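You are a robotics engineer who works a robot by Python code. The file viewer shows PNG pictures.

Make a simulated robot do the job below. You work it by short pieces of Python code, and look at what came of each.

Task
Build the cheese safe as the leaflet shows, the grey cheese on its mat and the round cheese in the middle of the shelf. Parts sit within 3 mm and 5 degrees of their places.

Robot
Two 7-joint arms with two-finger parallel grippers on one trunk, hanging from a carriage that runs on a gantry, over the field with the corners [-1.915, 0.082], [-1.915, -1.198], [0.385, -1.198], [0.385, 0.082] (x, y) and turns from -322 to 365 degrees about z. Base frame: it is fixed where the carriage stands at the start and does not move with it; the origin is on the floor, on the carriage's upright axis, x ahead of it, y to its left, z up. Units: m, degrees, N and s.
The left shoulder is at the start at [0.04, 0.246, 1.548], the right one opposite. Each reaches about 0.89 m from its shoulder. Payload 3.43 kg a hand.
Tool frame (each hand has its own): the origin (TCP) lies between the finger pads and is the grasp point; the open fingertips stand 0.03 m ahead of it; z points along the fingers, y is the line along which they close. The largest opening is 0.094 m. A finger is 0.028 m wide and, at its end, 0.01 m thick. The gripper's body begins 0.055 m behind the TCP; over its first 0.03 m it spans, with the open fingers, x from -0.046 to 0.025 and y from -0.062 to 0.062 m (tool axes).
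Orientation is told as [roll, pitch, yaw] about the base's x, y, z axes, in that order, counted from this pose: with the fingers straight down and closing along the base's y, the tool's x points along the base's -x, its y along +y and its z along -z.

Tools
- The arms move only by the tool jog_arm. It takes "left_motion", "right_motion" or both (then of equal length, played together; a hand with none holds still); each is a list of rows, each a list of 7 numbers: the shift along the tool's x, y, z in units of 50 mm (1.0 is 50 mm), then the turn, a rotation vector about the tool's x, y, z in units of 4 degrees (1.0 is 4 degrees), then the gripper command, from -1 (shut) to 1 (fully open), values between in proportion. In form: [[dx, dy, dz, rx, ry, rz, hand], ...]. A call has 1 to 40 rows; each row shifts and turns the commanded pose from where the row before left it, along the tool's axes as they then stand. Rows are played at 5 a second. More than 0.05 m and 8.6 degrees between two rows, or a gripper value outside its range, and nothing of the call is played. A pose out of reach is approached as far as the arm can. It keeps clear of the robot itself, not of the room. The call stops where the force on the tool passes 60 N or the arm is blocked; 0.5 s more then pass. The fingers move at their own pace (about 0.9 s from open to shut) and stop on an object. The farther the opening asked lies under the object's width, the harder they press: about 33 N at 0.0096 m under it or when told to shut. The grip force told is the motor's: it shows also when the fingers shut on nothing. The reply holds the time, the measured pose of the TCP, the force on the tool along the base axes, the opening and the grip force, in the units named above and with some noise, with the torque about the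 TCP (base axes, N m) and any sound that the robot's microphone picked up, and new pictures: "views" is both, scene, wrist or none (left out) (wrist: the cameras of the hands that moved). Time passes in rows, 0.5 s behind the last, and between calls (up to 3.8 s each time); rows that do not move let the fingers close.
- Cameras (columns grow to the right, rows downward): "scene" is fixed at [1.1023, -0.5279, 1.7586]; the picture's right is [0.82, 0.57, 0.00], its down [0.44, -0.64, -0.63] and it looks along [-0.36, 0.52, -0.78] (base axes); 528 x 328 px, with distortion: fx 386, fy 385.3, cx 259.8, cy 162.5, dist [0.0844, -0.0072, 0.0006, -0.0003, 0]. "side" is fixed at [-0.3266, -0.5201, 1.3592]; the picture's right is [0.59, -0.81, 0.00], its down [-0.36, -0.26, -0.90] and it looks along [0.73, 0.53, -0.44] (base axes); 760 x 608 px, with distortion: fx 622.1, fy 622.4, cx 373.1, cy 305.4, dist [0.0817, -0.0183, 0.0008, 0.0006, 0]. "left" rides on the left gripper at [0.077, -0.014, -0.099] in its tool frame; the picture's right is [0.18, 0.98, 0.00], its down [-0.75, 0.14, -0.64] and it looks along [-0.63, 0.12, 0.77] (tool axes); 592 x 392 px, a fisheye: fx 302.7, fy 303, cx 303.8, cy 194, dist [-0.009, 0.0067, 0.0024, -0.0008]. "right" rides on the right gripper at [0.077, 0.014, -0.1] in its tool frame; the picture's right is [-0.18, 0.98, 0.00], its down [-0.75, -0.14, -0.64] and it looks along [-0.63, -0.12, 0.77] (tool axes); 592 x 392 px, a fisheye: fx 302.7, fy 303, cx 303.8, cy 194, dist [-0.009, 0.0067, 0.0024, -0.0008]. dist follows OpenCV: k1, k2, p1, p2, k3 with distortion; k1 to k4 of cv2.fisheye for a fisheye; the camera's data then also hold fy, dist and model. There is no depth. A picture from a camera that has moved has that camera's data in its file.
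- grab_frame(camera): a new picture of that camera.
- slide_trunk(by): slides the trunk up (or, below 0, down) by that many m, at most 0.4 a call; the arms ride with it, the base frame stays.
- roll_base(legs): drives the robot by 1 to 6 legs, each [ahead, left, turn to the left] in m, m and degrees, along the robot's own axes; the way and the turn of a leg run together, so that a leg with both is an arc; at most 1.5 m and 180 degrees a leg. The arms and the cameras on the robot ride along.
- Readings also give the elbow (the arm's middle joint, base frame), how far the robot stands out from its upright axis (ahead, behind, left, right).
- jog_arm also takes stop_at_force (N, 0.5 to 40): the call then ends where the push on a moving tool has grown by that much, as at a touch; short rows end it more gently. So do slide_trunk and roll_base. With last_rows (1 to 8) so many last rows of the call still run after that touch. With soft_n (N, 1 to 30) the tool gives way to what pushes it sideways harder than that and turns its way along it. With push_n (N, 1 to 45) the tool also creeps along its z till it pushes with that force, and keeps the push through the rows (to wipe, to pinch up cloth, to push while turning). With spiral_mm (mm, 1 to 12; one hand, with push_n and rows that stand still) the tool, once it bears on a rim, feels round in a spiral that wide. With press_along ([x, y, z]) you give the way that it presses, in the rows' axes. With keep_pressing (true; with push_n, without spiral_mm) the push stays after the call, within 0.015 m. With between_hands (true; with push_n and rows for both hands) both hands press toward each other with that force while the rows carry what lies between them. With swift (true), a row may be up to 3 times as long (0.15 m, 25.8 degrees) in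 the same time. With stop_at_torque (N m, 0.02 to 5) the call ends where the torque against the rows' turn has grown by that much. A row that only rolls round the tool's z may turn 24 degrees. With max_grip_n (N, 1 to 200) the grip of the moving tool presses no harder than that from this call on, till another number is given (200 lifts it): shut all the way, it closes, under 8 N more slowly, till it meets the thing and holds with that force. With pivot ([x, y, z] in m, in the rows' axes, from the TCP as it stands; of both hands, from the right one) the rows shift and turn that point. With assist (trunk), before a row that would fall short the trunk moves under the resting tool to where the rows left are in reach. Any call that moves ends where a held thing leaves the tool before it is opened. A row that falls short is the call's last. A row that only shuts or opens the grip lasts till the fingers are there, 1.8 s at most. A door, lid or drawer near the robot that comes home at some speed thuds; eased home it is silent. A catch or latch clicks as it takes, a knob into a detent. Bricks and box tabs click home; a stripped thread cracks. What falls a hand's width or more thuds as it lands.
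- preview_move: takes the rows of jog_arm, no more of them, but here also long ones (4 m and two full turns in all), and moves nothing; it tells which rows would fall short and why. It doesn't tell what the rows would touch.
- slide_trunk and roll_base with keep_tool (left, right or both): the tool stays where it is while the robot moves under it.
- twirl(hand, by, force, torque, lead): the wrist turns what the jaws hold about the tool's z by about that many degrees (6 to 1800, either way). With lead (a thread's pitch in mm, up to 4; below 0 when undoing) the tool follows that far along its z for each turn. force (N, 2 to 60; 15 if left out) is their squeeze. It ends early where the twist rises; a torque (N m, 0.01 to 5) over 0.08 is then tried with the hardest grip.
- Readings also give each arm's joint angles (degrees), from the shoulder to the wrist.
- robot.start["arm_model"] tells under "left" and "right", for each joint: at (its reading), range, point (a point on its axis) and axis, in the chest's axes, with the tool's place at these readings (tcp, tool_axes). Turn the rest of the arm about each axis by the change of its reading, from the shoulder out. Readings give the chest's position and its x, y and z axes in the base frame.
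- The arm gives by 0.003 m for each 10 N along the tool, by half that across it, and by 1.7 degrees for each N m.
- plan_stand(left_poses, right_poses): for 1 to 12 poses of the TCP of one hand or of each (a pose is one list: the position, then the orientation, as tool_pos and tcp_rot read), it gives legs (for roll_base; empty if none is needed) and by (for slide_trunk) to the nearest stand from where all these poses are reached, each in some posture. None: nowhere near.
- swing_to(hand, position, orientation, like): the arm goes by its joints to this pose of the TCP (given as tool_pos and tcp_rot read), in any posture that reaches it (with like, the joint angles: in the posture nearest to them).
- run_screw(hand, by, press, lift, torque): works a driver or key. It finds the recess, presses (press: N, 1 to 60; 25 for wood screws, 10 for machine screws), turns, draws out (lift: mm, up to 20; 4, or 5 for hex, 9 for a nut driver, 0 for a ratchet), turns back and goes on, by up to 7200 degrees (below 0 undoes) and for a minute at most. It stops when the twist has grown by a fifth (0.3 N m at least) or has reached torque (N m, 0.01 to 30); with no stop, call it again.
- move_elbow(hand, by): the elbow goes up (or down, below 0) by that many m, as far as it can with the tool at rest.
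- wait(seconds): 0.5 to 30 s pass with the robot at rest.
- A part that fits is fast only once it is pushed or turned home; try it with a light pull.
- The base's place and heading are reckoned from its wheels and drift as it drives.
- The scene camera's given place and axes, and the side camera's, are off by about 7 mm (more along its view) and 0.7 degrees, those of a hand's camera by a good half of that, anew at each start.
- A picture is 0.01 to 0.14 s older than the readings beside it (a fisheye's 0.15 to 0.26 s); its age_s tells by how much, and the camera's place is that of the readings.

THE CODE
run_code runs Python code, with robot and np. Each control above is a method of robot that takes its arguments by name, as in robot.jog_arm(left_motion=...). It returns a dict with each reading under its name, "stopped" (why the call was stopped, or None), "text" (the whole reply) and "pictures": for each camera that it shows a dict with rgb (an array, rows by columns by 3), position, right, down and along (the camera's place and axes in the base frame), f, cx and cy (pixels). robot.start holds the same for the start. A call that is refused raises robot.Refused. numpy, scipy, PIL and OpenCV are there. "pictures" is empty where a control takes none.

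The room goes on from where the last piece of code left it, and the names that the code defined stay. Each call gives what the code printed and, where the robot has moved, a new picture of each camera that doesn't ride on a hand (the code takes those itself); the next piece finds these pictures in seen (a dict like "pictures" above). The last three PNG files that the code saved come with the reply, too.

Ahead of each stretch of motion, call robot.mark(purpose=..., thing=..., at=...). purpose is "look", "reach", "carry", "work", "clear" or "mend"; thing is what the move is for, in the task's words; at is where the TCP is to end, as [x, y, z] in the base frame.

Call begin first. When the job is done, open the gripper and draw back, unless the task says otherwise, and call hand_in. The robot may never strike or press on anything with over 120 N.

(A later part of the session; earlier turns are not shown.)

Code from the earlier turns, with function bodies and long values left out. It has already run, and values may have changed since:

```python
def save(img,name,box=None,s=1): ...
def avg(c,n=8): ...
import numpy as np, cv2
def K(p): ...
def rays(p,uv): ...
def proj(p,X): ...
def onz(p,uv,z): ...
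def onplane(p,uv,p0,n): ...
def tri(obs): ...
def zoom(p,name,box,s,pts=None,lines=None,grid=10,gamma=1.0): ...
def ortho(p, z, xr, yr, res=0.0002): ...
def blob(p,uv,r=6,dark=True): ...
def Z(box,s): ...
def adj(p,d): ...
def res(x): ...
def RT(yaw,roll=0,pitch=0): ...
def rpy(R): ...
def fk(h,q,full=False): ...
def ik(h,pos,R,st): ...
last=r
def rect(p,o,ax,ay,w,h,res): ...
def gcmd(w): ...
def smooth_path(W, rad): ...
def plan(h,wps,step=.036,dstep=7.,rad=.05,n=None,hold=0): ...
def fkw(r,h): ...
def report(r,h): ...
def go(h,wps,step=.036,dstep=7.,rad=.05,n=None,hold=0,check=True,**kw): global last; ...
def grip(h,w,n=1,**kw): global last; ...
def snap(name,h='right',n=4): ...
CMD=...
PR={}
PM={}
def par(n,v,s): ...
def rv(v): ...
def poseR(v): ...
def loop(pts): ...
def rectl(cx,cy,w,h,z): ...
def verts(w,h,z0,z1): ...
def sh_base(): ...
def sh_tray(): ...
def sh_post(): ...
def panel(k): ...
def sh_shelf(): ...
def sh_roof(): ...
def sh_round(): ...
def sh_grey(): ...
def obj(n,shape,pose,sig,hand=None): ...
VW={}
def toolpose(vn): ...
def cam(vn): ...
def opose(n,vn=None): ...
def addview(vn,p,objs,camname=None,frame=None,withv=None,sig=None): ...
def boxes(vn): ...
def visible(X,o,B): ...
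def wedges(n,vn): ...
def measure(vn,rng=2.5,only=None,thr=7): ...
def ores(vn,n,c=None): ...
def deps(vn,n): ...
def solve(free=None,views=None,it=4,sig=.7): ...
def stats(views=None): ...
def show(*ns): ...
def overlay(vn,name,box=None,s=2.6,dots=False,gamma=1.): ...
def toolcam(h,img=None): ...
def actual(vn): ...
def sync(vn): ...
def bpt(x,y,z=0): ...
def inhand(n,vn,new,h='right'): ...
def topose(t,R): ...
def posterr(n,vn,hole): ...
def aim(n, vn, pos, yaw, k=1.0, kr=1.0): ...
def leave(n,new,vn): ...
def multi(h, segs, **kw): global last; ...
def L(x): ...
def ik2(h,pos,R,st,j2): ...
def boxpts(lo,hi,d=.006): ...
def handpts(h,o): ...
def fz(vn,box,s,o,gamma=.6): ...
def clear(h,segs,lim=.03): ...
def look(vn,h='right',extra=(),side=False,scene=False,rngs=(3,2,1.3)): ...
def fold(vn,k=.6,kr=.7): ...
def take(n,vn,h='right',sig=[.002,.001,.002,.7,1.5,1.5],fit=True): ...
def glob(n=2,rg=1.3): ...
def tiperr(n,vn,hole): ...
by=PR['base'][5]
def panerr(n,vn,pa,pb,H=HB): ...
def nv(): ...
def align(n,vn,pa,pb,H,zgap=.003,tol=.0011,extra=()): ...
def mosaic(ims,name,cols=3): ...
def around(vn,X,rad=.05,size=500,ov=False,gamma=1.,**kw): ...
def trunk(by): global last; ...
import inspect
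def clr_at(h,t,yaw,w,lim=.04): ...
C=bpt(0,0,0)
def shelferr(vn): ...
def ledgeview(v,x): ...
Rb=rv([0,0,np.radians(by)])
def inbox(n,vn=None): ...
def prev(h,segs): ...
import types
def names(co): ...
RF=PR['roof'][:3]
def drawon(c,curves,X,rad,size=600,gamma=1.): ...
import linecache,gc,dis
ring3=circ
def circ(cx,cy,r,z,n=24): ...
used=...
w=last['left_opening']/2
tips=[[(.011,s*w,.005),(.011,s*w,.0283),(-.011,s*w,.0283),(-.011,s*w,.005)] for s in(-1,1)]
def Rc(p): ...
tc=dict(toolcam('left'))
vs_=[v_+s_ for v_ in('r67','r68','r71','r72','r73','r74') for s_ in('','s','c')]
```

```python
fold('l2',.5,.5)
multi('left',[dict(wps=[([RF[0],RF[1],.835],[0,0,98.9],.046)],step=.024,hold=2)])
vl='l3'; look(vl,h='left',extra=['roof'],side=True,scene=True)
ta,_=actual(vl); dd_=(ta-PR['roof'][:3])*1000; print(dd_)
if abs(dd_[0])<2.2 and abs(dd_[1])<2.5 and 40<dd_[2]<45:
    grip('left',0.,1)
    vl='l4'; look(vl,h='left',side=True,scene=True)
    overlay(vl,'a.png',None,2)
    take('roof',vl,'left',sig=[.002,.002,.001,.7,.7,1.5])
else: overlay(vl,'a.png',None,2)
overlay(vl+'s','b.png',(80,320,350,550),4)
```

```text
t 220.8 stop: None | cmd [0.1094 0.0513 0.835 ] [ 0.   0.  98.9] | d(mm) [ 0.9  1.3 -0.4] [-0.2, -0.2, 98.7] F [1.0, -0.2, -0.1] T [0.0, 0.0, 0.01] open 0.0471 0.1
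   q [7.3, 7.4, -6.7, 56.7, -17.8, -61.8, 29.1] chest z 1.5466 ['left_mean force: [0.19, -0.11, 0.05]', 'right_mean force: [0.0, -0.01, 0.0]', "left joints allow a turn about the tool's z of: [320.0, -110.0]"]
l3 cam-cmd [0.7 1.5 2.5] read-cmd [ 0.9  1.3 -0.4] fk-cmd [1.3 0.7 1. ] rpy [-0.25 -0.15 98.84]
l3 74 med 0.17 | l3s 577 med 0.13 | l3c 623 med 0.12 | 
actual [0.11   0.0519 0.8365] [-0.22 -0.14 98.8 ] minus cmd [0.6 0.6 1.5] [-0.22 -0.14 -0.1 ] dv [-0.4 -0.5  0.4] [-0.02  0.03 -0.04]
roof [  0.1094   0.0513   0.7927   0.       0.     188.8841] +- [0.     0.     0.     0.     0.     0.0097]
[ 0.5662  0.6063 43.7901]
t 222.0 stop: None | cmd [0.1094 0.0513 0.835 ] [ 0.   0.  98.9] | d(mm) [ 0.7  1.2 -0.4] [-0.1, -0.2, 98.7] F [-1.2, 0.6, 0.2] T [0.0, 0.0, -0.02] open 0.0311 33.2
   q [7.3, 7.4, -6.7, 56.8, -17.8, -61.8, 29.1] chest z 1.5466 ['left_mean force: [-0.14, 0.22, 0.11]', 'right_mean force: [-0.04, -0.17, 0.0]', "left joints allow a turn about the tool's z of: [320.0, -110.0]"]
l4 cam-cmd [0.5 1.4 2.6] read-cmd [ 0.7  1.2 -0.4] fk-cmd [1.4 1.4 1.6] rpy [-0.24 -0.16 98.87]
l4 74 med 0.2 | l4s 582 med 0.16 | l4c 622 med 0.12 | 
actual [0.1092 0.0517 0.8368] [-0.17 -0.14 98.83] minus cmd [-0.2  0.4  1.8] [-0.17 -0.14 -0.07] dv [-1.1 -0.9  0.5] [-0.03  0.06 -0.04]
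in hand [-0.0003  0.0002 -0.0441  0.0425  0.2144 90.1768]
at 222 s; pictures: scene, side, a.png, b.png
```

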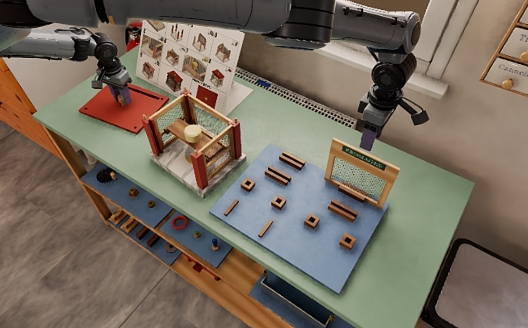

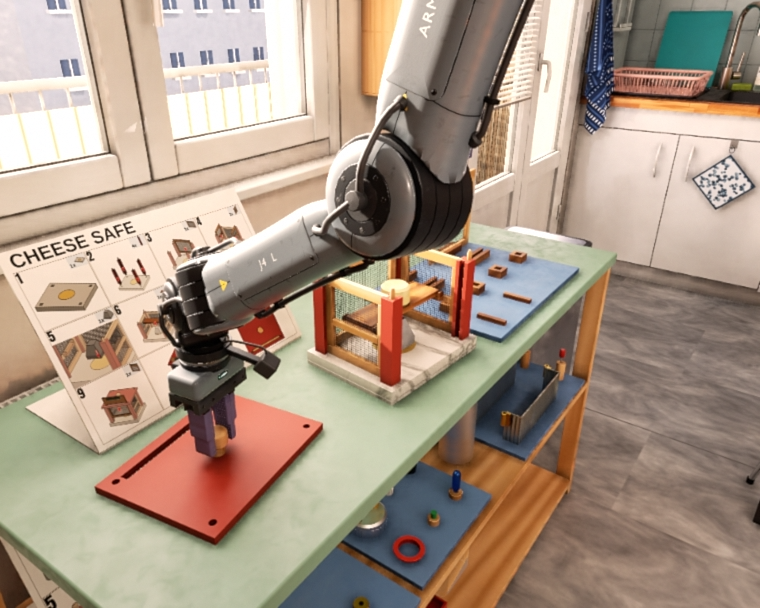

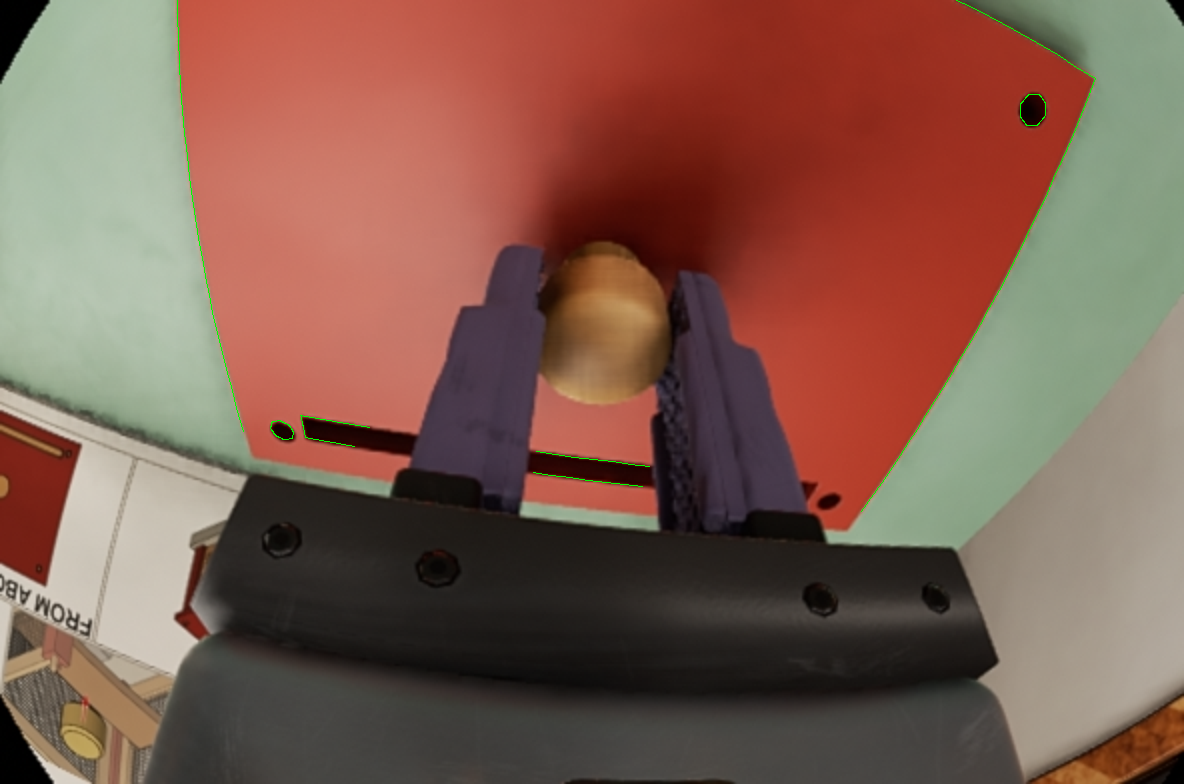

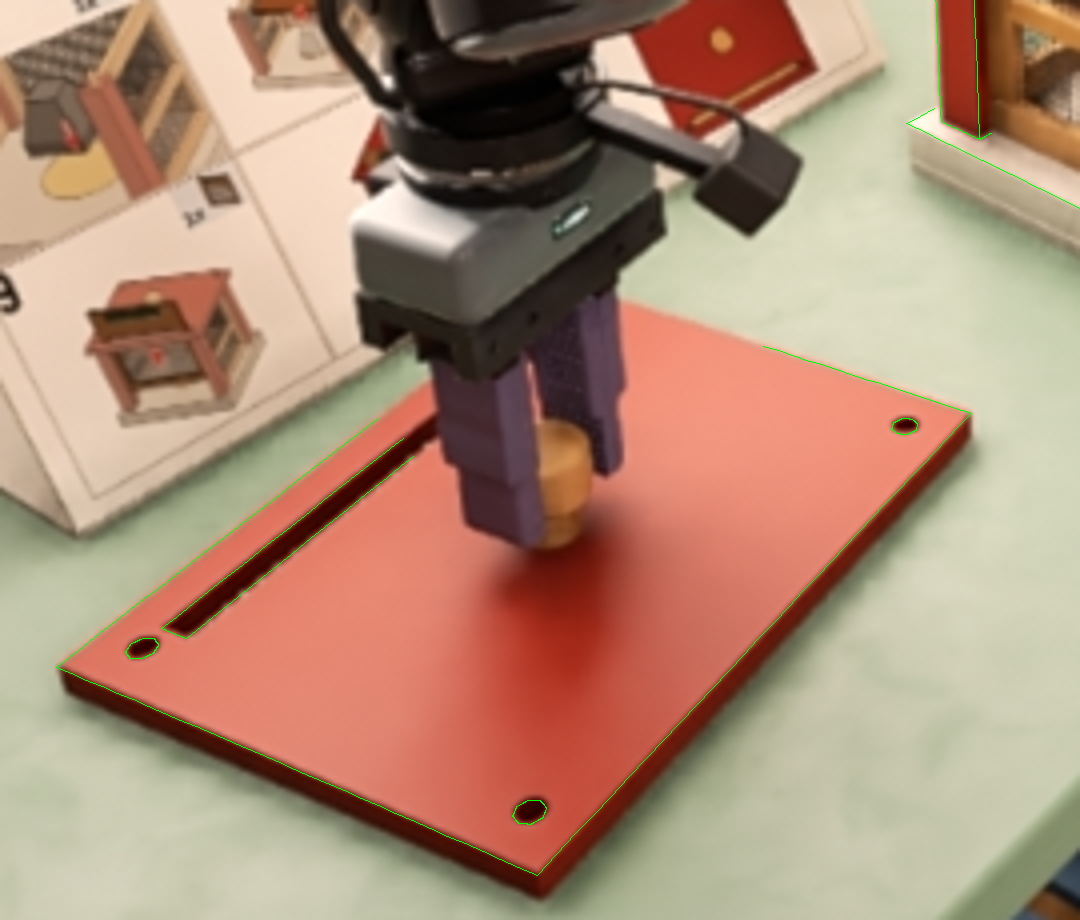

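```python
PIN={n:PR[n][:3]+Rb@[sx*.004,sy_*.004,0] for n,sx,sy_ in(('NW',-1,1),('NE',1,1),('SW',-1,-1),('SE',1,-1))}
for n in PIN: print(n,(Rb.T@(PIN[n]-C)*1000).round(1),PR[n][3:])
pc=np.mean(list(PIN.values()),0); print(pc,(Rb.T@(pc-C)*1000).round(1))
ims=[]
for v_ in('r74s','r74c'):
    for n in PIN: ims.append(drawon(cam(v_),[ring3(PIN[n]+[0,0,z_],r_) for z_,r_ in((0,.0035),(.012,.0035),(.018,.0015))],PIN[n]+[0,0,.008],.022,360))
for v_,n in(('r56','SE'),('r67','NE')): ims.append(drawon(cam(v_),[ring3(PIN[n]+[0,0,z_],r_) for z_,r_ in((0,.0035),(.012,.0035),(.018,.0015))],PIN[n]+[0,0,.008],.022,360))
mosaic(ims,'a.png',4)
```

```text
NW [-103.8   79.4  150.9] [-0.1441 -0.0974 85.4358]
NE [103.9  79.2 151. ] [ 0.0163 -0.0661 -4.9549]
SW [-104.4  -79.6  150.8] [  0.0533  -0.0742 174.6416]
SE [103.5 -79.  150.9] [  0.1231  -0.1353 -94.4179]
[0.4851 0.0098 0.9576] [ -0.2   0.  150.9]
at 222 s; pictures: a.png
```

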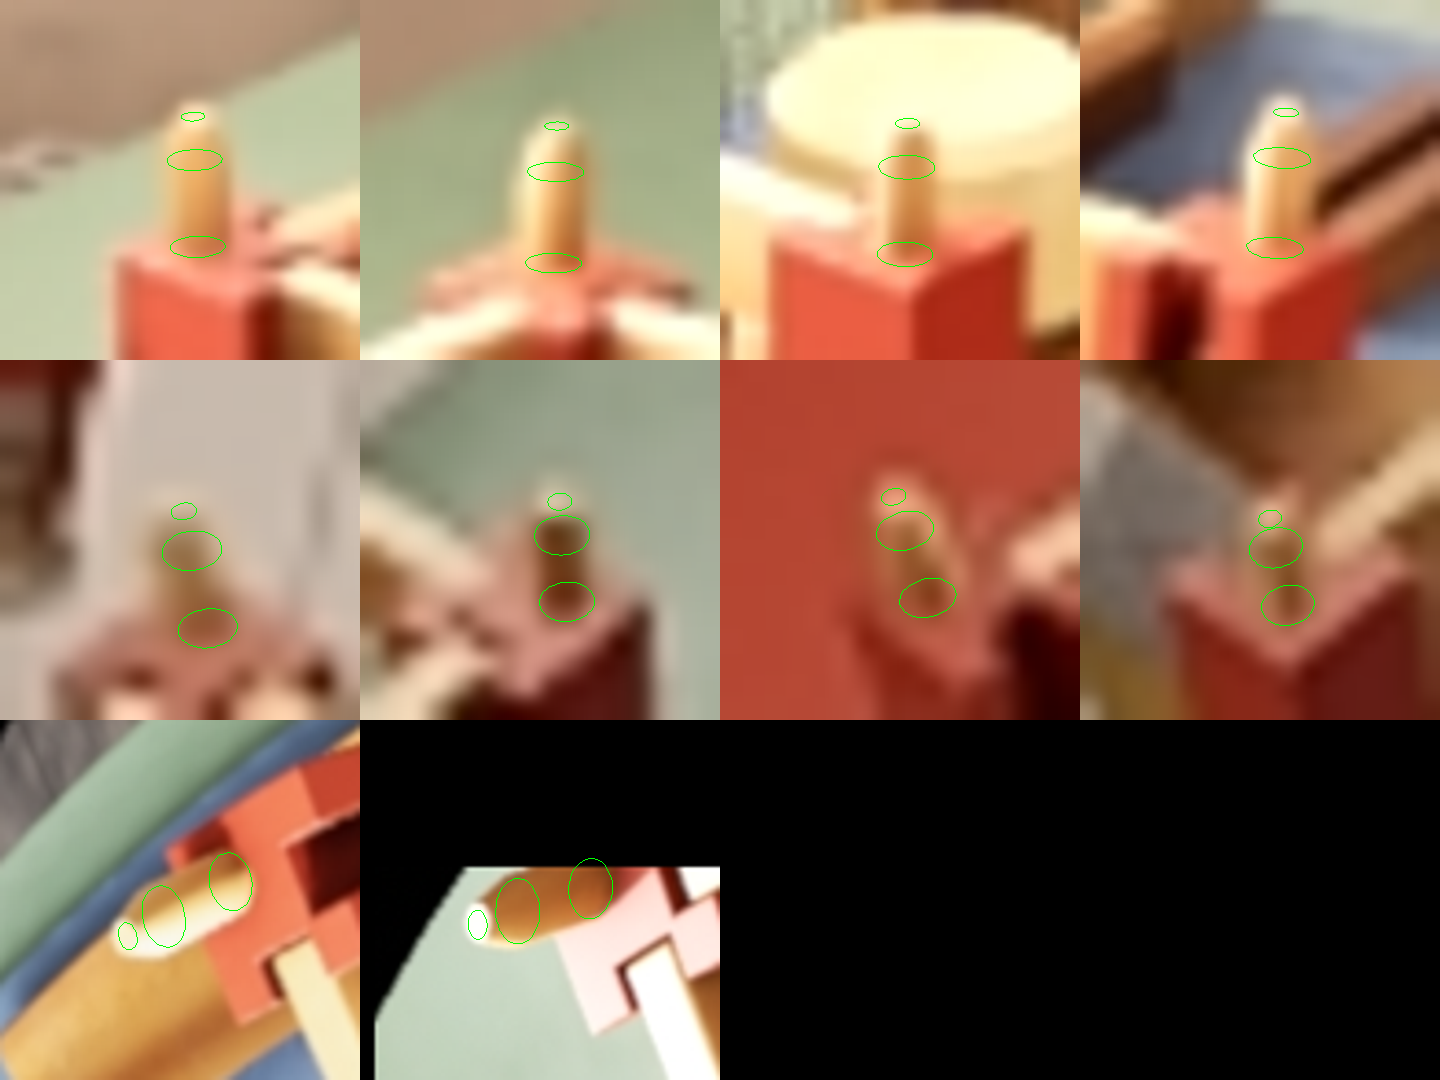

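```python
fold(vl,.5,.5)
p0=CMD['left']['p'].copy(); psi=CMD['left']['a'][2]
t,a=aim('roofh',None,[pc[0],pc[1],.995],by); a[2]=a[2]-360 if a[2]>psi else a[2]; print(t,a)
rcarry=[dict(wps=[(p0+[0,0,.03],)],n=3),dict(wps=[([p0[0],p0[1]-.01,.92],psi-18),([p0[0]+.07,p0[1]-.03,1.07],psi-125),([t[0],t[1],1.07],a),(t,a)],step=.028,dstep=7.2,rad=.03,hold=2)]
c=clear('left',rcarry); bad={k_:v_ for k_,v_ in c.items() if v_<.012 and k_[1]!='table'}
if not bad:
    robot.mark(purpose='carry',thing='roof',at=L([t[0],t[1],1.01]))
    multi('left',rcarry)
    vl='l5'; look(vl,h='left',extra=['roofh'],side=True,scene=True,rngs=(5,3,2,1.3)); inbox('roofh',vl)
    overlay(vl,'a.png',None,2); overlay(vl+'s','b.png',(290,190,500,330),6); overlay(vl+'c','c.png',(125,65,265,205),7)
```

```text
[0.4849 0.0097 1.0391] [ -0.0425  -0.2144 -95.5839]
rows 36 clearances: hand-table 25mm@0.5, held-table 2mm@0.5, held-leaflet 24mm@0.5, held-NE 9mm@34, held-SW 9mm@34, held-NW 9mm@34, held-SE 9mm@34, held-sideE 30mm@34
at 222 s; pictures: none, as the robot has not moved
```

```python
robot.mark(purpose='carry',thing='roof',at=L([t[0],t[1],1.01]))
multi('left',rcarry)
vl='l5'; look(vl,h='left',extra=['roofh'],side=True,scene=True,rngs=(5,3,2,1.3)); inbox('roofh',vl)
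overlay(vl,'a.png',None,2); overlay(vl+'s','b.png',(290,190,500,330),6); overlay(vl+'c','c.png',(125,65,265,205),7)
```

```text
t 231.3 stop: None | cmd [0.4849 0.0097 1.0391] [ -0.0425  -0.2144 -95.5839] | d(mm) [-1.7  1.9  0.1] [0.0, -0.4, -95.6] F [-0.3, 0.1, -3.7] T [-0.02, 0.02, 0.01] open 0.0311 33.0
   q [68.2, -11.9, -109.6, 66.9, -68.2, -13.5, -17.1] chest z 1.5466 ['left_mean force: [-0.18, 0.25, -3.35]', 'right_mean force: [0.25, 0.57, 0.23]', "left joints allow a turn about the tool's z of: [170.0, -200.0]"]
l5 cam-cmd [-2.8  2.7  0.8] read-cmd [-1.7  1.9  0.1] fk-cmd [-2.2  2.2  0.8] rpy [ -0.05  -0.35 -95.59]
l5 93 med 0.2 | l5s 587 med 0.18 | l5c 494 med 0.13 | 
actual [0.4827 0.0118 1.04  ] [ -0.03  -0.33 -95.58] minus cmd [-2.2  2.1  0.9] [ 0.01 -0.12  0.  ] dv [ 0.  -0.2  0.4] [ 0.01 -0.02  0.01]
roofh [-0.0003 -0.     -0.0438  0.4768  0.0906 90.0164] +- [0.0002 0.0002 0.0001 0.0786 0.0808 0.064 ]
roofh in box frame [ -2.8   1.8 189.4] [-0.24 -0.44 -0.16]
at 231 s; pictures: scene, side, a.png, b.png, c.png
```

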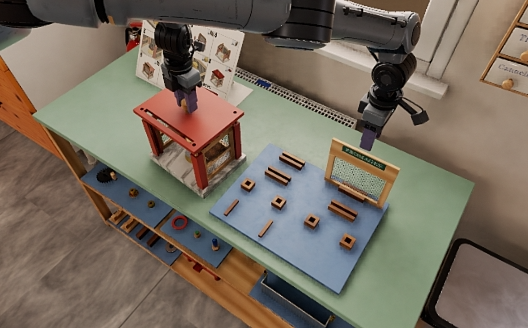

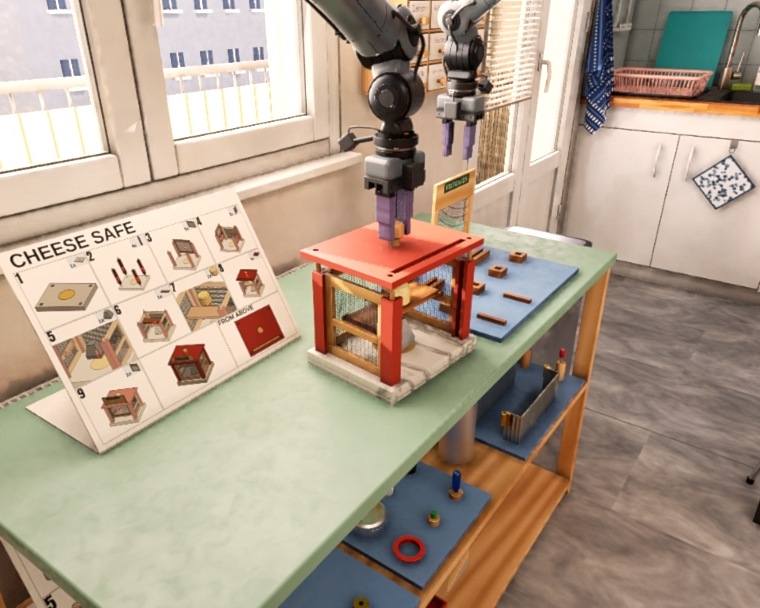

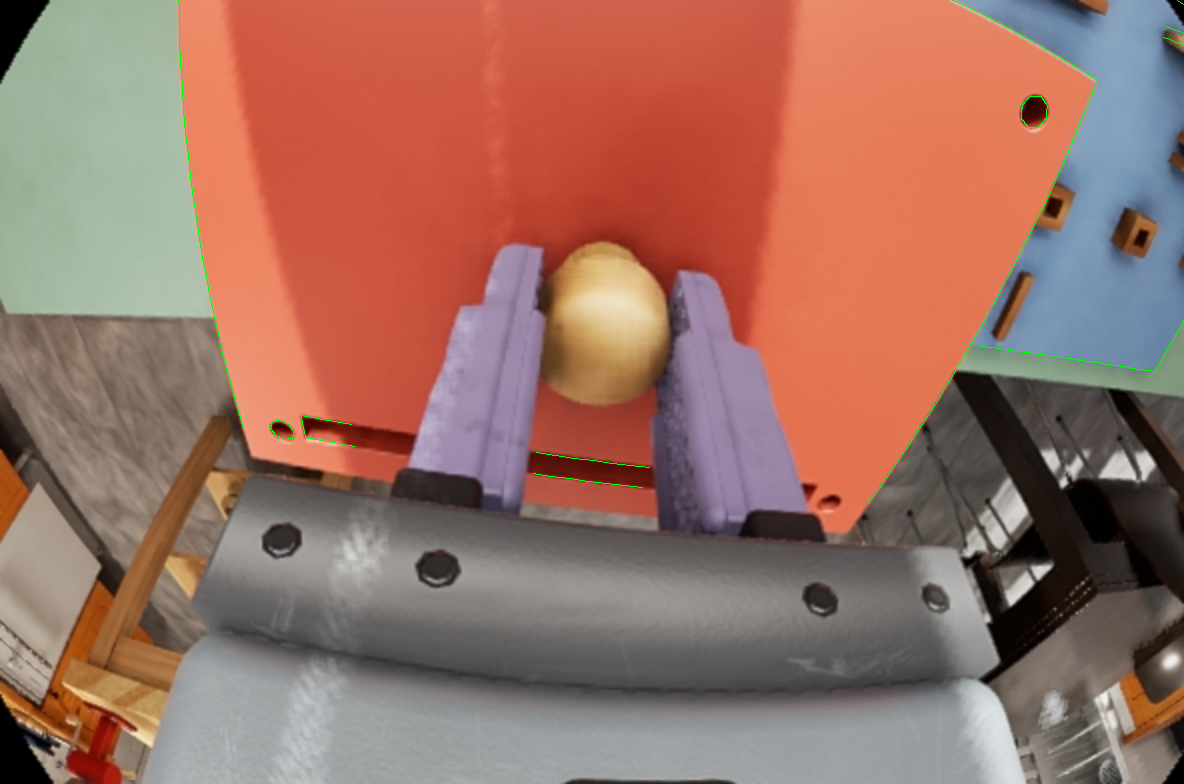

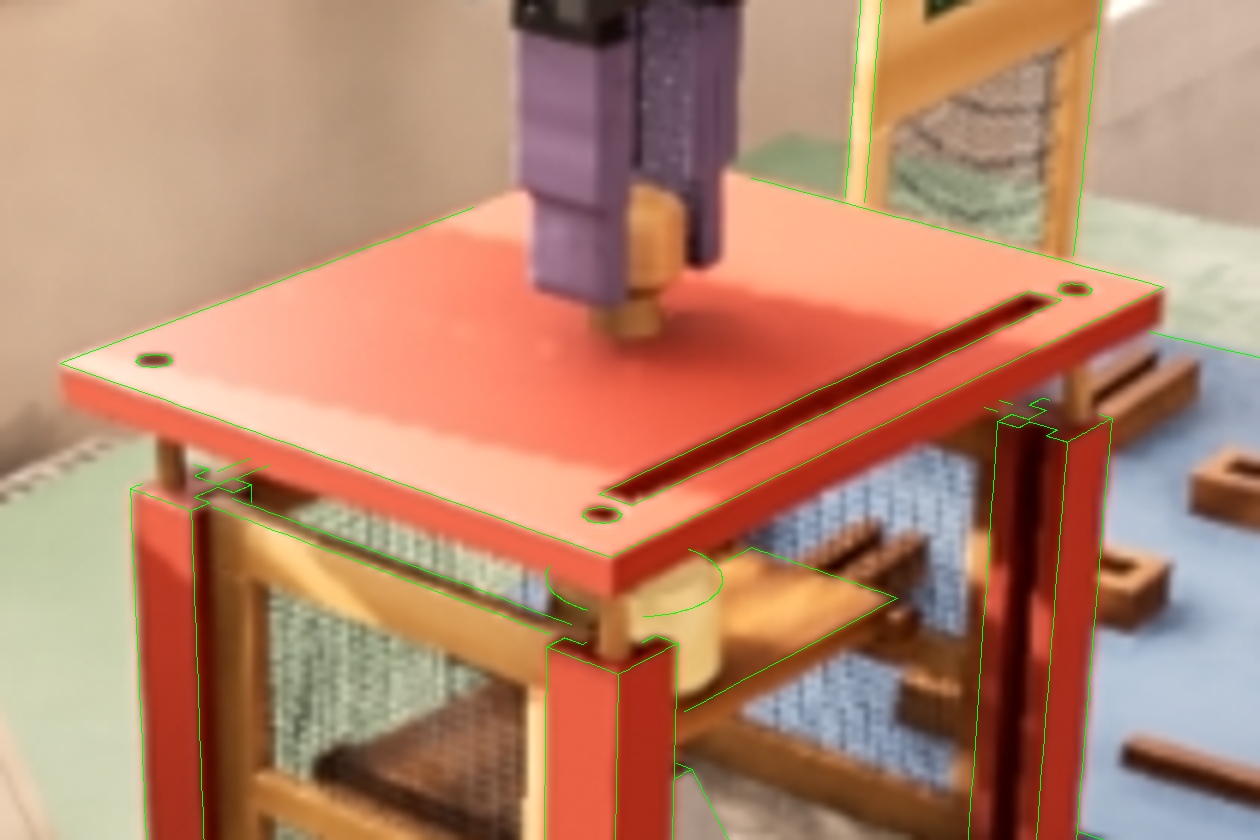

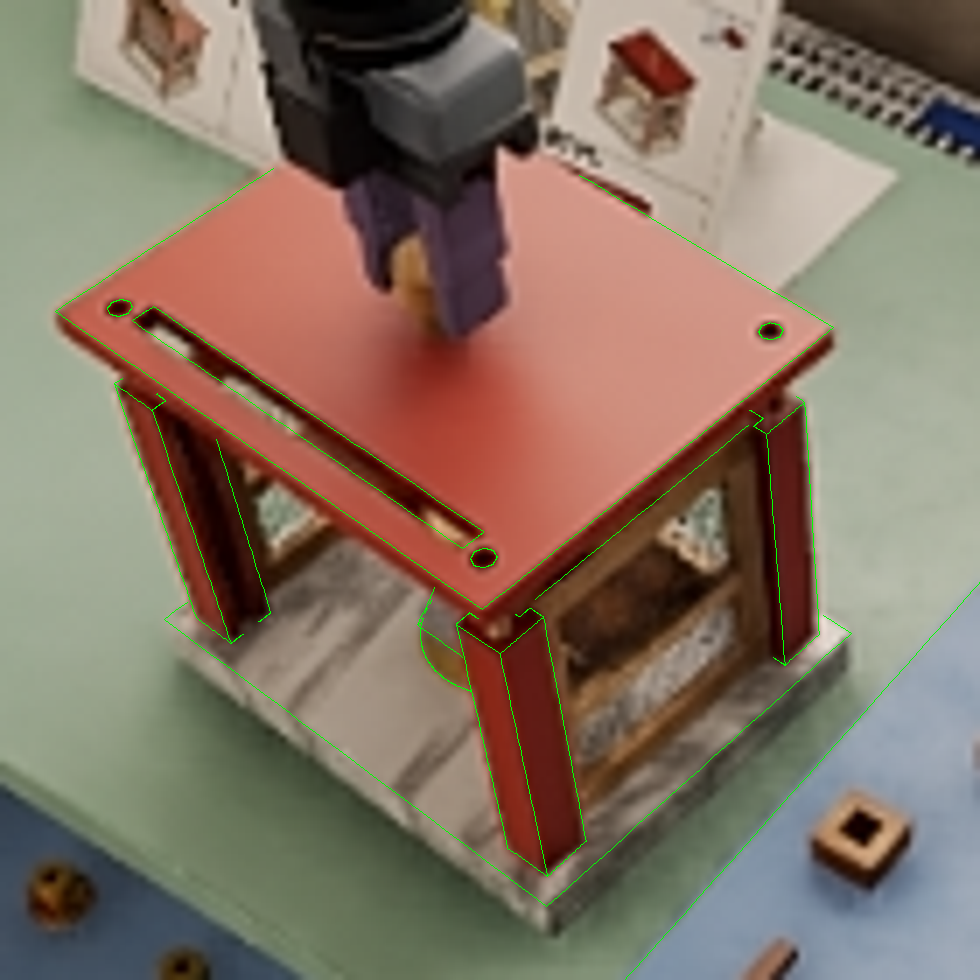

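```python
fold(vl,[.65,.65,.8],.5)
t,a=aim('roofh',None,[pc[0],pc[1],.990],by); a=CMD['left']['a']+.7*(a-CMD['left']['a']); print(t,a)
multi('left',[dict(wps=[(t,a)],n=2,hold=2)])
vl='l6'; look(vl,h='left',extra=['roofh'],side=True,scene=True); inbox('roofh',vl)
overlay(vl+'s','b.png',(290,190,500,330),6)
```

```text
[0.4854 0.0095 1.0338] [ -0.3451  -0.1455 -95.471 ]
t 232.4 stop: None | cmd [0.4854 0.0095 1.0338] [ -0.3451  -0.1455 -95.471 ] | d(mm) [-0.2 -0.2 -0.8] [-0.2, -0.3, -95.3] F [-0.3, 0.2, -3.3] T [-0.03, -0.01, 0.03] open 0.0311 33.0
   q [67.5, -12.7, -110.2, 65.6, -67.7, -13.8, -17.0] chest z 1.5466 ['left_mean force: [0.19, 0.1, -3.31]', 'right_mean force: [-0.1, -0.07, 0.58]', "left joints allow a turn about the tool's z of: [170.0, -210.0]"]
l6 cam-cmd [-1.4  1.7  0.7] read-cmd [-0.2 -0.2 -0.8] fk-cmd [-0.3  0.7 -0.2] rpy [ -0.2   -0.19 -95.31]
l6 93 med 0.19 | l6s 588 med 0.18 | l6c 476 med 0.13 | 
actual [0.485  0.0097 1.0339] [ -0.2   -0.2  -95.38] minus cmd [-0.4  0.2  0.1] [ 0.15 -0.06  0.09] dv [ 0.3 -0.6  0.2] [-0.02 -0.   -0.07]
roofh [-0.0003  0.0001 -0.0438  0.4334  0.0918 90.0073] +- [0.0001 0.0001 0.0001 0.0467 0.0515 0.0427]
roofh in box frame [ -0.3   0.1 183.4] [-0.11 -0.24  0.03]
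at 232 s; pictures: scene, side, b.png
```

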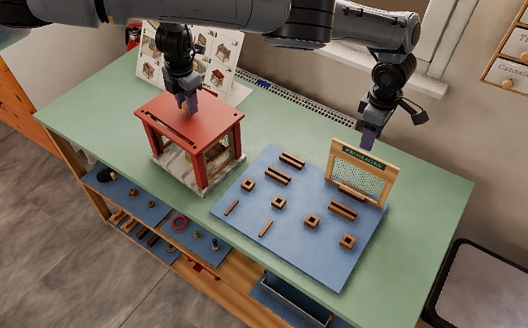

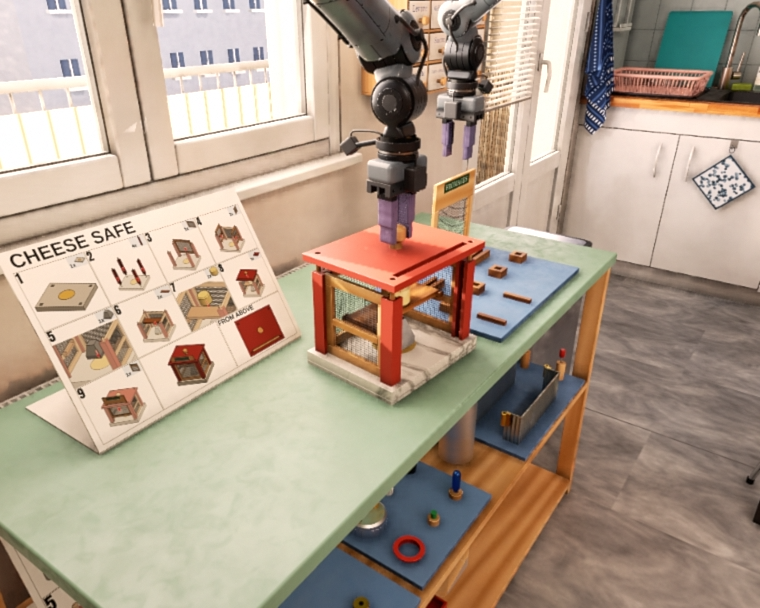

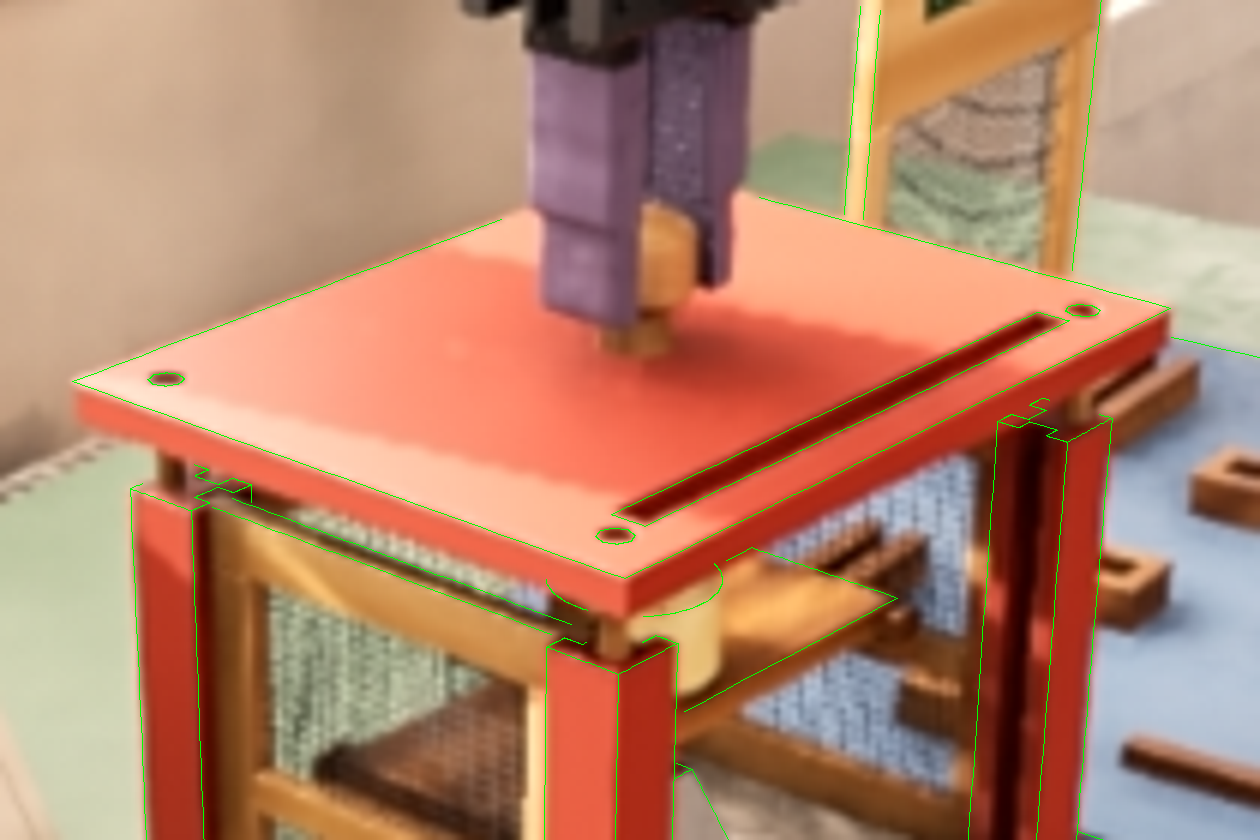

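```python
p0=CMD['left']['p'].copy()
r=multi('left',[dict(wps=[(p0+[0,0,-.030],)],step=.003,hold=1)],stop_at_force=11)
vl='l7'; look(vl,h='left',extra=['roofh'],side=True,scene=True); inbox('roofh',vl)
overlay(vl,'a.png',None,2); overlay(vl+'s','b.png',(290,210,500,350),6); overlay(vl+'c','c.png',(125,65,265,205),7)
```

```text
t 235.3 stop: stopped in row 12 (left hand): the force on the tool changed by as much as was asked; the commanded pose now lies on the row's line, as far along as the tool got | cmd [0.4854 0.0095 1.0038] [ -0.3451  -0.1455 -95.471 ] | d(mm) [-0.  -0.6  9.7] [-0.3, -0.2, -95.3] F [-0.4, -0.1, -3.8] T [-0.01, -0.04, 0.0] open 0.0311 33.7
   q [65.4, -13.7, -111.8, 62.1, -65.6, -13.9, -19.1] chest z 1.5464 ["left joints allow a turn about the tool's z of: [170.0, -230.0]", "stopped in row 12 (left hand): the force on the tool changed by as much as was asked; the commanded pose now lies on the row's line, as far along as the tool got"]
l7 cam-cmd [-1.5 -0.7  9.6] read-cmd [-0.  -0.6  9.7] fk-cmd [-0.5 -0.5  9.2] rpy [ -0.34  -0.18 -95.29]
l7 78 med 0.19 | l7s 474 med 0.17 | l7c 432 med 0.13 | 
actual [0.4851 0.0086 1.0135] [ -0.27  -0.19 -95.38] minus cmd [-0.3 -0.9  9.7] [ 0.08 -0.05  0.09] dv [ 0.4 -0.3  0.2] [-0.02 -0.08 -0.08]
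roofh [-0.0004  0.     -0.0438  0.4265  0.1254 89.995 ] +- [0.0001 0.0001 0.0001 0.0374 0.0427 0.0363]
roofh in box frame [ -0.2  -1.  163. ] [-0.07 -0.16  0.02]
at 235 s; pictures: scene, side, a.png, b.png, c.png
```

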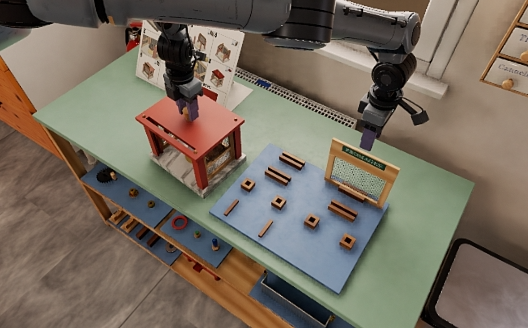

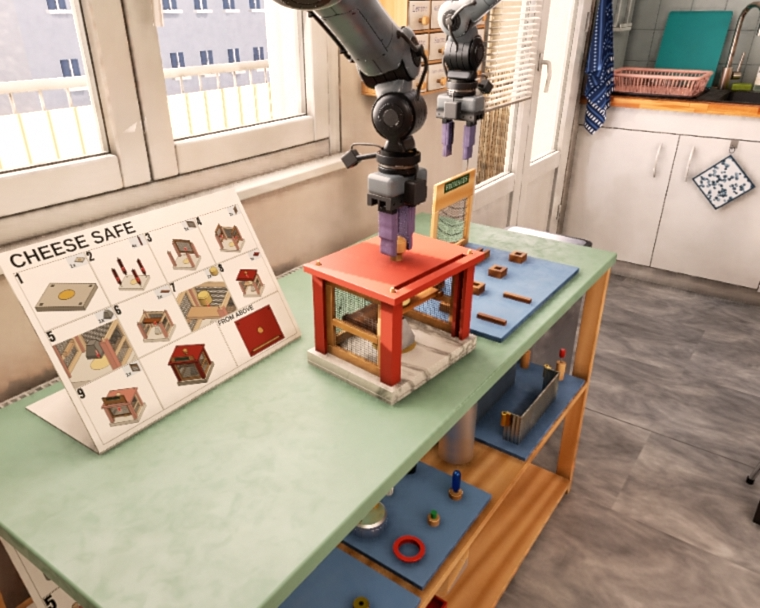

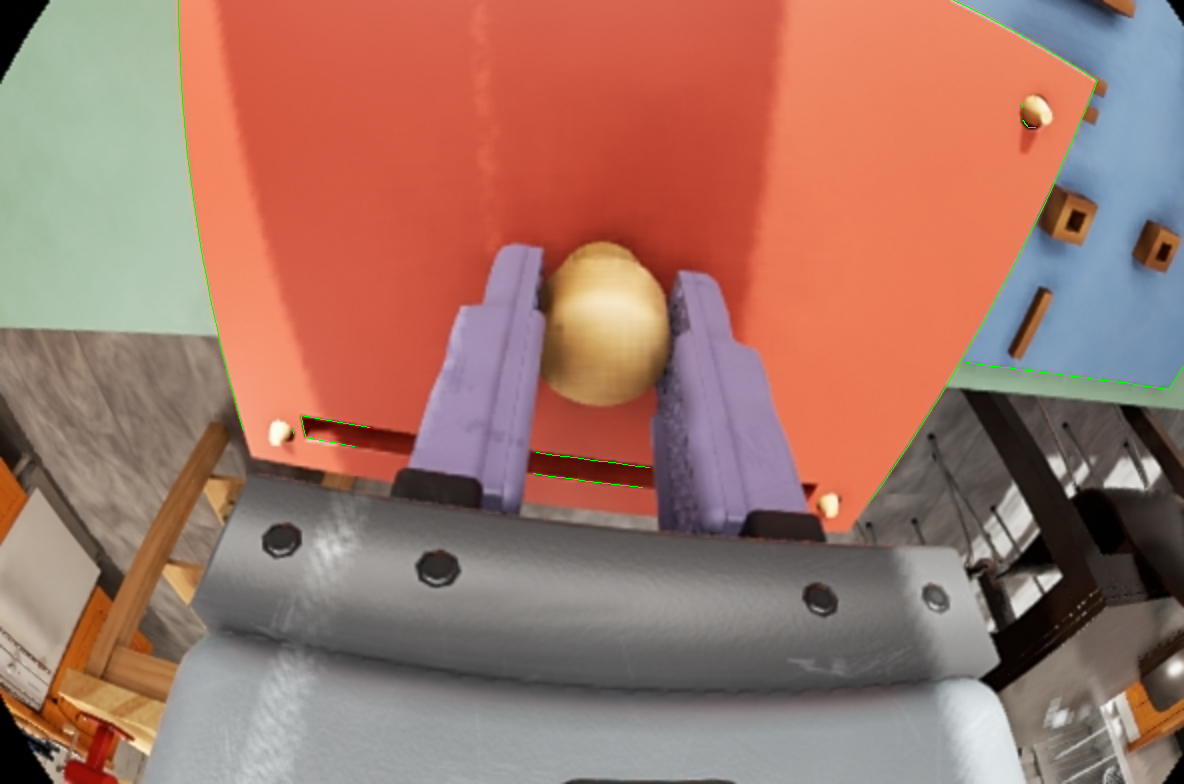

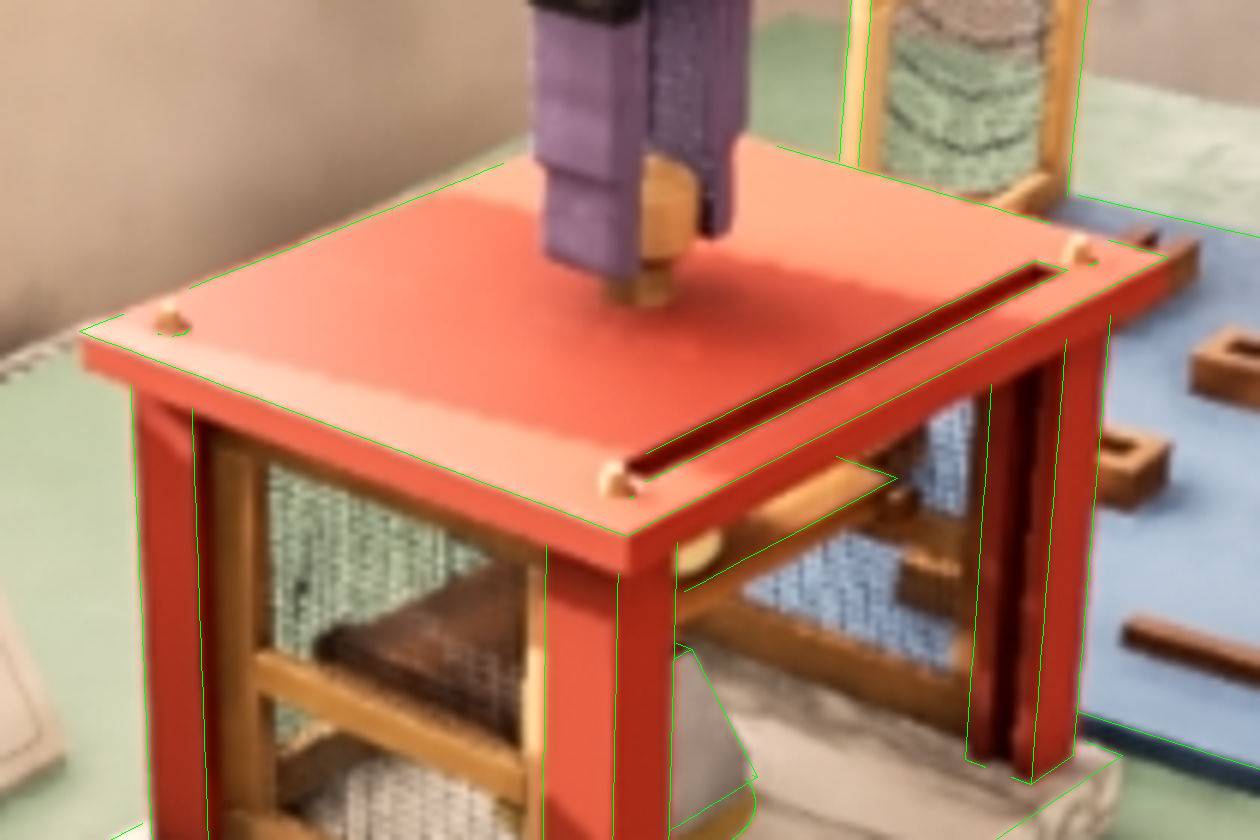

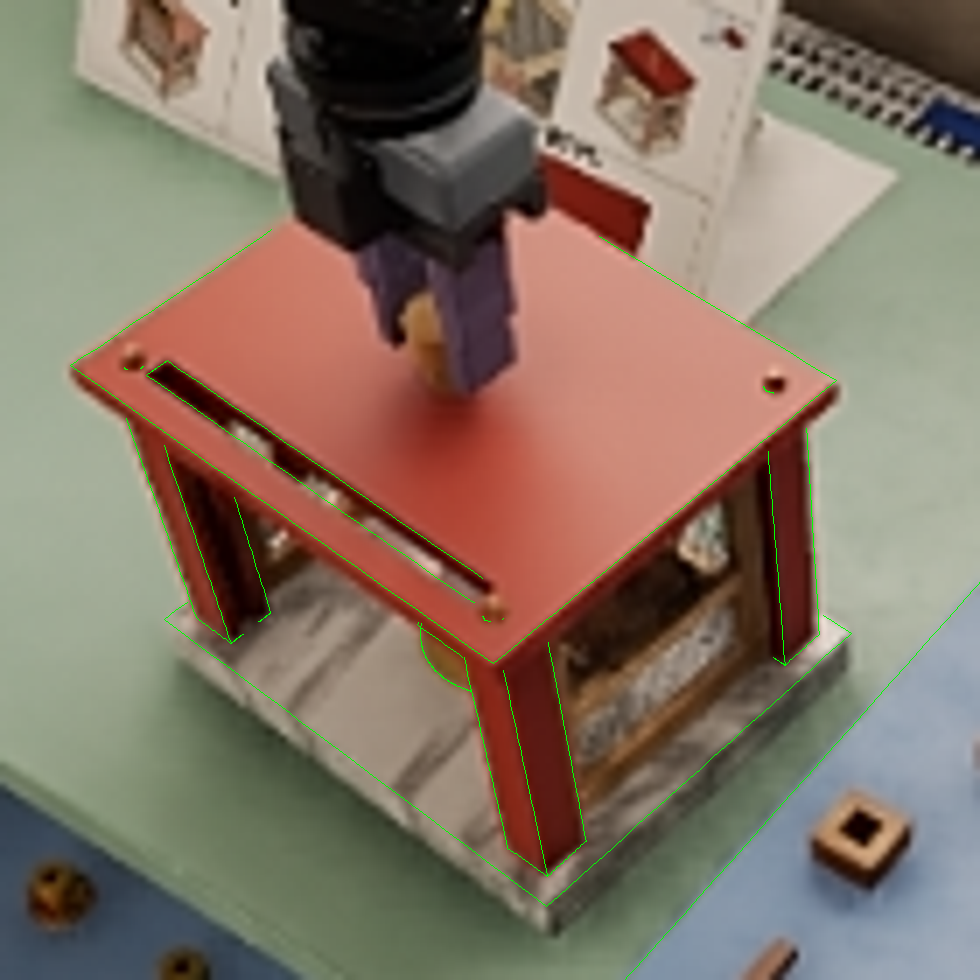

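```python
fold(vl,[.3,.3,1.],.0)
p0=CMD['left']['p'].copy()+[0,.0004,-.0022]
multi('left',[dict(wps=[(p0,)],n=1,hold=2)])
vl='l8'; look(vl,h='left',extra=['roofh'],side=True,scene=True); inbox('roofh',vl)
```

```text
t 236.0 stop: None | cmd [0.4853 0.0097 1.0113] [ -0.3451  -0.1455 -95.471 ] | d(mm) [ 0.6 -0.5  2.2] [-0.3, -0.3, -95.3] F [-1.6, -1.4, 5.9] T [-0.02, 0.06, 0.01] open 0.0311 32.9
   q [65.3, -13.8, -111.8, 61.9, -65.5, -13.8, -19.3] chest z 1.5467 ['left_mean force: [-1.18, -1.25, 4.69]', 'right_mean force: [-0.13, 0.79, 0.16]', "left joints allow a turn about the tool's z of: [170.0, -230.0]"]
l8 cam-cmd [-1.  -0.4  2.1] read-cmd [ 0.6 -0.5  2.2] fk-cmd [ 0.4 -0.8  1.6] rpy [ -0.35  -0.19 -95.33]
l8 77 med 0.13 | l8s 468 med 0.17 | l8c 430 med 0.12 | 
actual [0.4856 0.0089 1.0135] [ -0.27  -0.21 -95.41] minus cmd [ 0.3 -0.7  2.2] [ 0.08 -0.06  0.06] dv [ 0.3 -0.2  0.3] [-0.03 -0.08 -0.08]
roofh [-0.0004 -0.     -0.0438  0.4251  0.1475 89.989 ] +- [0.0001 0.0001 0.     0.0327 0.0375 0.0322]
roofh in box frame [  0.2  -0.6 163. ] [-0.06 -0.16 -0.02]
at 236 s; pictures: scene, side
```

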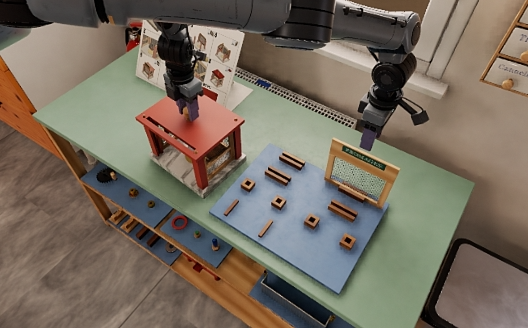

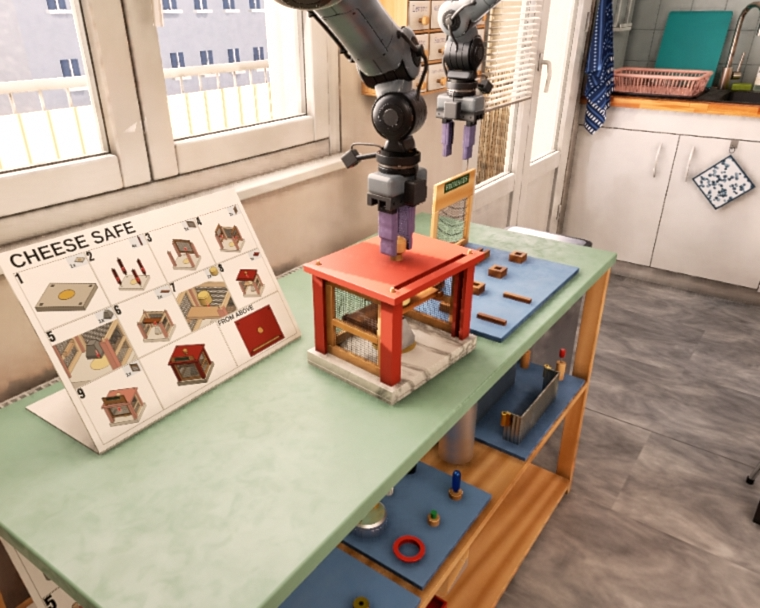

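```python
def faceview(v,o,ax,wd,z1,z0,res=.0001):
    im=rect(cam(v),o,ax,[0,0,-1],wd,z1-z0,res); return im
import matplotlib
```

```text
Traceback (most recent call last):
  File "code113", line 3, in <module>
    import matplotlib
ModuleNotFoundError: No module named 'matplotlib'
at 236 s; pictures: none, as the robot has not moved
```

```python
def vprof(v,A,B,z1,z0,res=.0002):
    A=np.array(A,float);B=np.array(B,float); ax=(B-A)/np.linalg.norm(B-A)
    im=rect(cam(v),A+[0,0,z1],ax,[0,0,-1],np.linalg.norm(B-A),z1-z0,res).astype(float); pr=((im/255)**2.2).mean(1); zs=z1-np.arange(len(pr))*res
    gr=np.linalg.norm(np.gradient(pr,axis=0),axis=1); from scipy.signal import find_peaks; from scipy.ndimage import gaussian_filter1d
    gr=gaussian_filter1d(gr,2); pk,_=find_peaks(gr,height=gr.max()*.12)
    return [(round(zs[i]*1000,1),round(gr[i]/gr.max(),2)) for i in pk]
W_,H_=PR['d_roof'][:2]/2
for v_ in('l5','l6','l8'):
    tt,R=opose('roofh',v_)
    print(v_,'west',vprof(v_+'s',tt+R@[-W_,-.07,0],tt+R@[-W_,.07,0],.004,-.018))
    print(v_,'front',vprof(v_+'s',tt+R@[-.08,-H_,0],tt+R@[.08,-H_,0],.003,-.018))
tt,R=PR['roof'][:3],poseR(PR['roof'])
print('table west',vprof('r74s',tt+R@[W_,-.07,0],tt+R@[W_,.07,0],.004,-.018)); print('table front',vprof('r74s',tt+R@[-.08,H_,0],tt+R@[.08,H_,0],.004,-.018))
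bw,bh=PR['d_base'][:2]/2; print(PR['d_base'])
print('base west',vprof('r74s',bpt(-bw,-.07,0),bpt(-bw,.07,0),.004,-.034)); print('base front',vprof('r74s',bpt(-.09,-bh,0),bpt(.09,-bh,0),.004,-.034))
ims=[]
for v_,n in(('l8s','NW'),('l8s','SW'),('l8s','SE'),('l8','NE'),('l8','SW'),('l8','SE')): ims.append(drawon(cam(v_),[ring3(PIN[n]+[0,0,z_],r_) for z_,r_ in((.012,.0046),(.018,.002))],PIN[n]+[0,0,.012],.016,450))
mosaic(ims,'a.png',3)
```

```text
l5 west [(np.float64(-0.4), np.float64(1.0)), (np.float64(-3.8), np.float64(0.17)), (np.float64(-11.4), np.float64(0.42))]
l5 front [(np.float64(0.2), np.float64(1.0)), (np.float64(-12.0), np.float64(0.52)), (np.float64(-17.6), np.float64(0.15))]
l6 west [(np.float64(-0.2), np.float64(1.0)), (np.float64(-3.4), np.float64(0.17)), (np.float64(-11.2), np.float64(0.45)), (np.float64(-16.8), np.float64(0.64))]
l6 front [(np.float64(0.2), np.float64(1.0)), (np.float64(-8.0), np.float64(0.17)), (np.float64(-11.8), np.float64(0.61)), (np.float64(-17.2), np.float64(0.22))]
l8 west [(np.float64(-0.2), np.float64(1.0)), (np.float64(-3.6), np.float64(0.17)), (np.float64(-10.6), np.float64(0.91))]
l8 front [(np.float64(0.0), np.float64(1.0)), (np.float64(-11.8), np.float64(0.39)), (np.float64(-14.6), np.float64(0.27))]
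table west [(np.float64(0.6), np.float64(1.0)), (np.float64(-11.8), np.float64(0.28))]
table front [(np.float64(0.6), np.float64(1.0)), (np.float64(-12.6), np.float64(0.17))]
[0.2    0.1499 0.014  0.2445 0.1941 0.0397]
base west [(np.float64(2.8), np.float64(0.17)), (np.float64(-2.2), np.float64(1.0)), (np.float64(-10.2), np.float64(0.55)), (np.float64(-15.2), np.float64(0.14)), (np.float64(-19.6), np.float64(1.0)), (np.float64(-28.2), np.float64(0.14)), (np.float64(-31.6), np.float64(0.16))]
base front [(np.float64(-18.6), np.float64(0.13)), (np.float64(-24.0), np.float64(1.0))]
at 236 s; pictures: a.png
```

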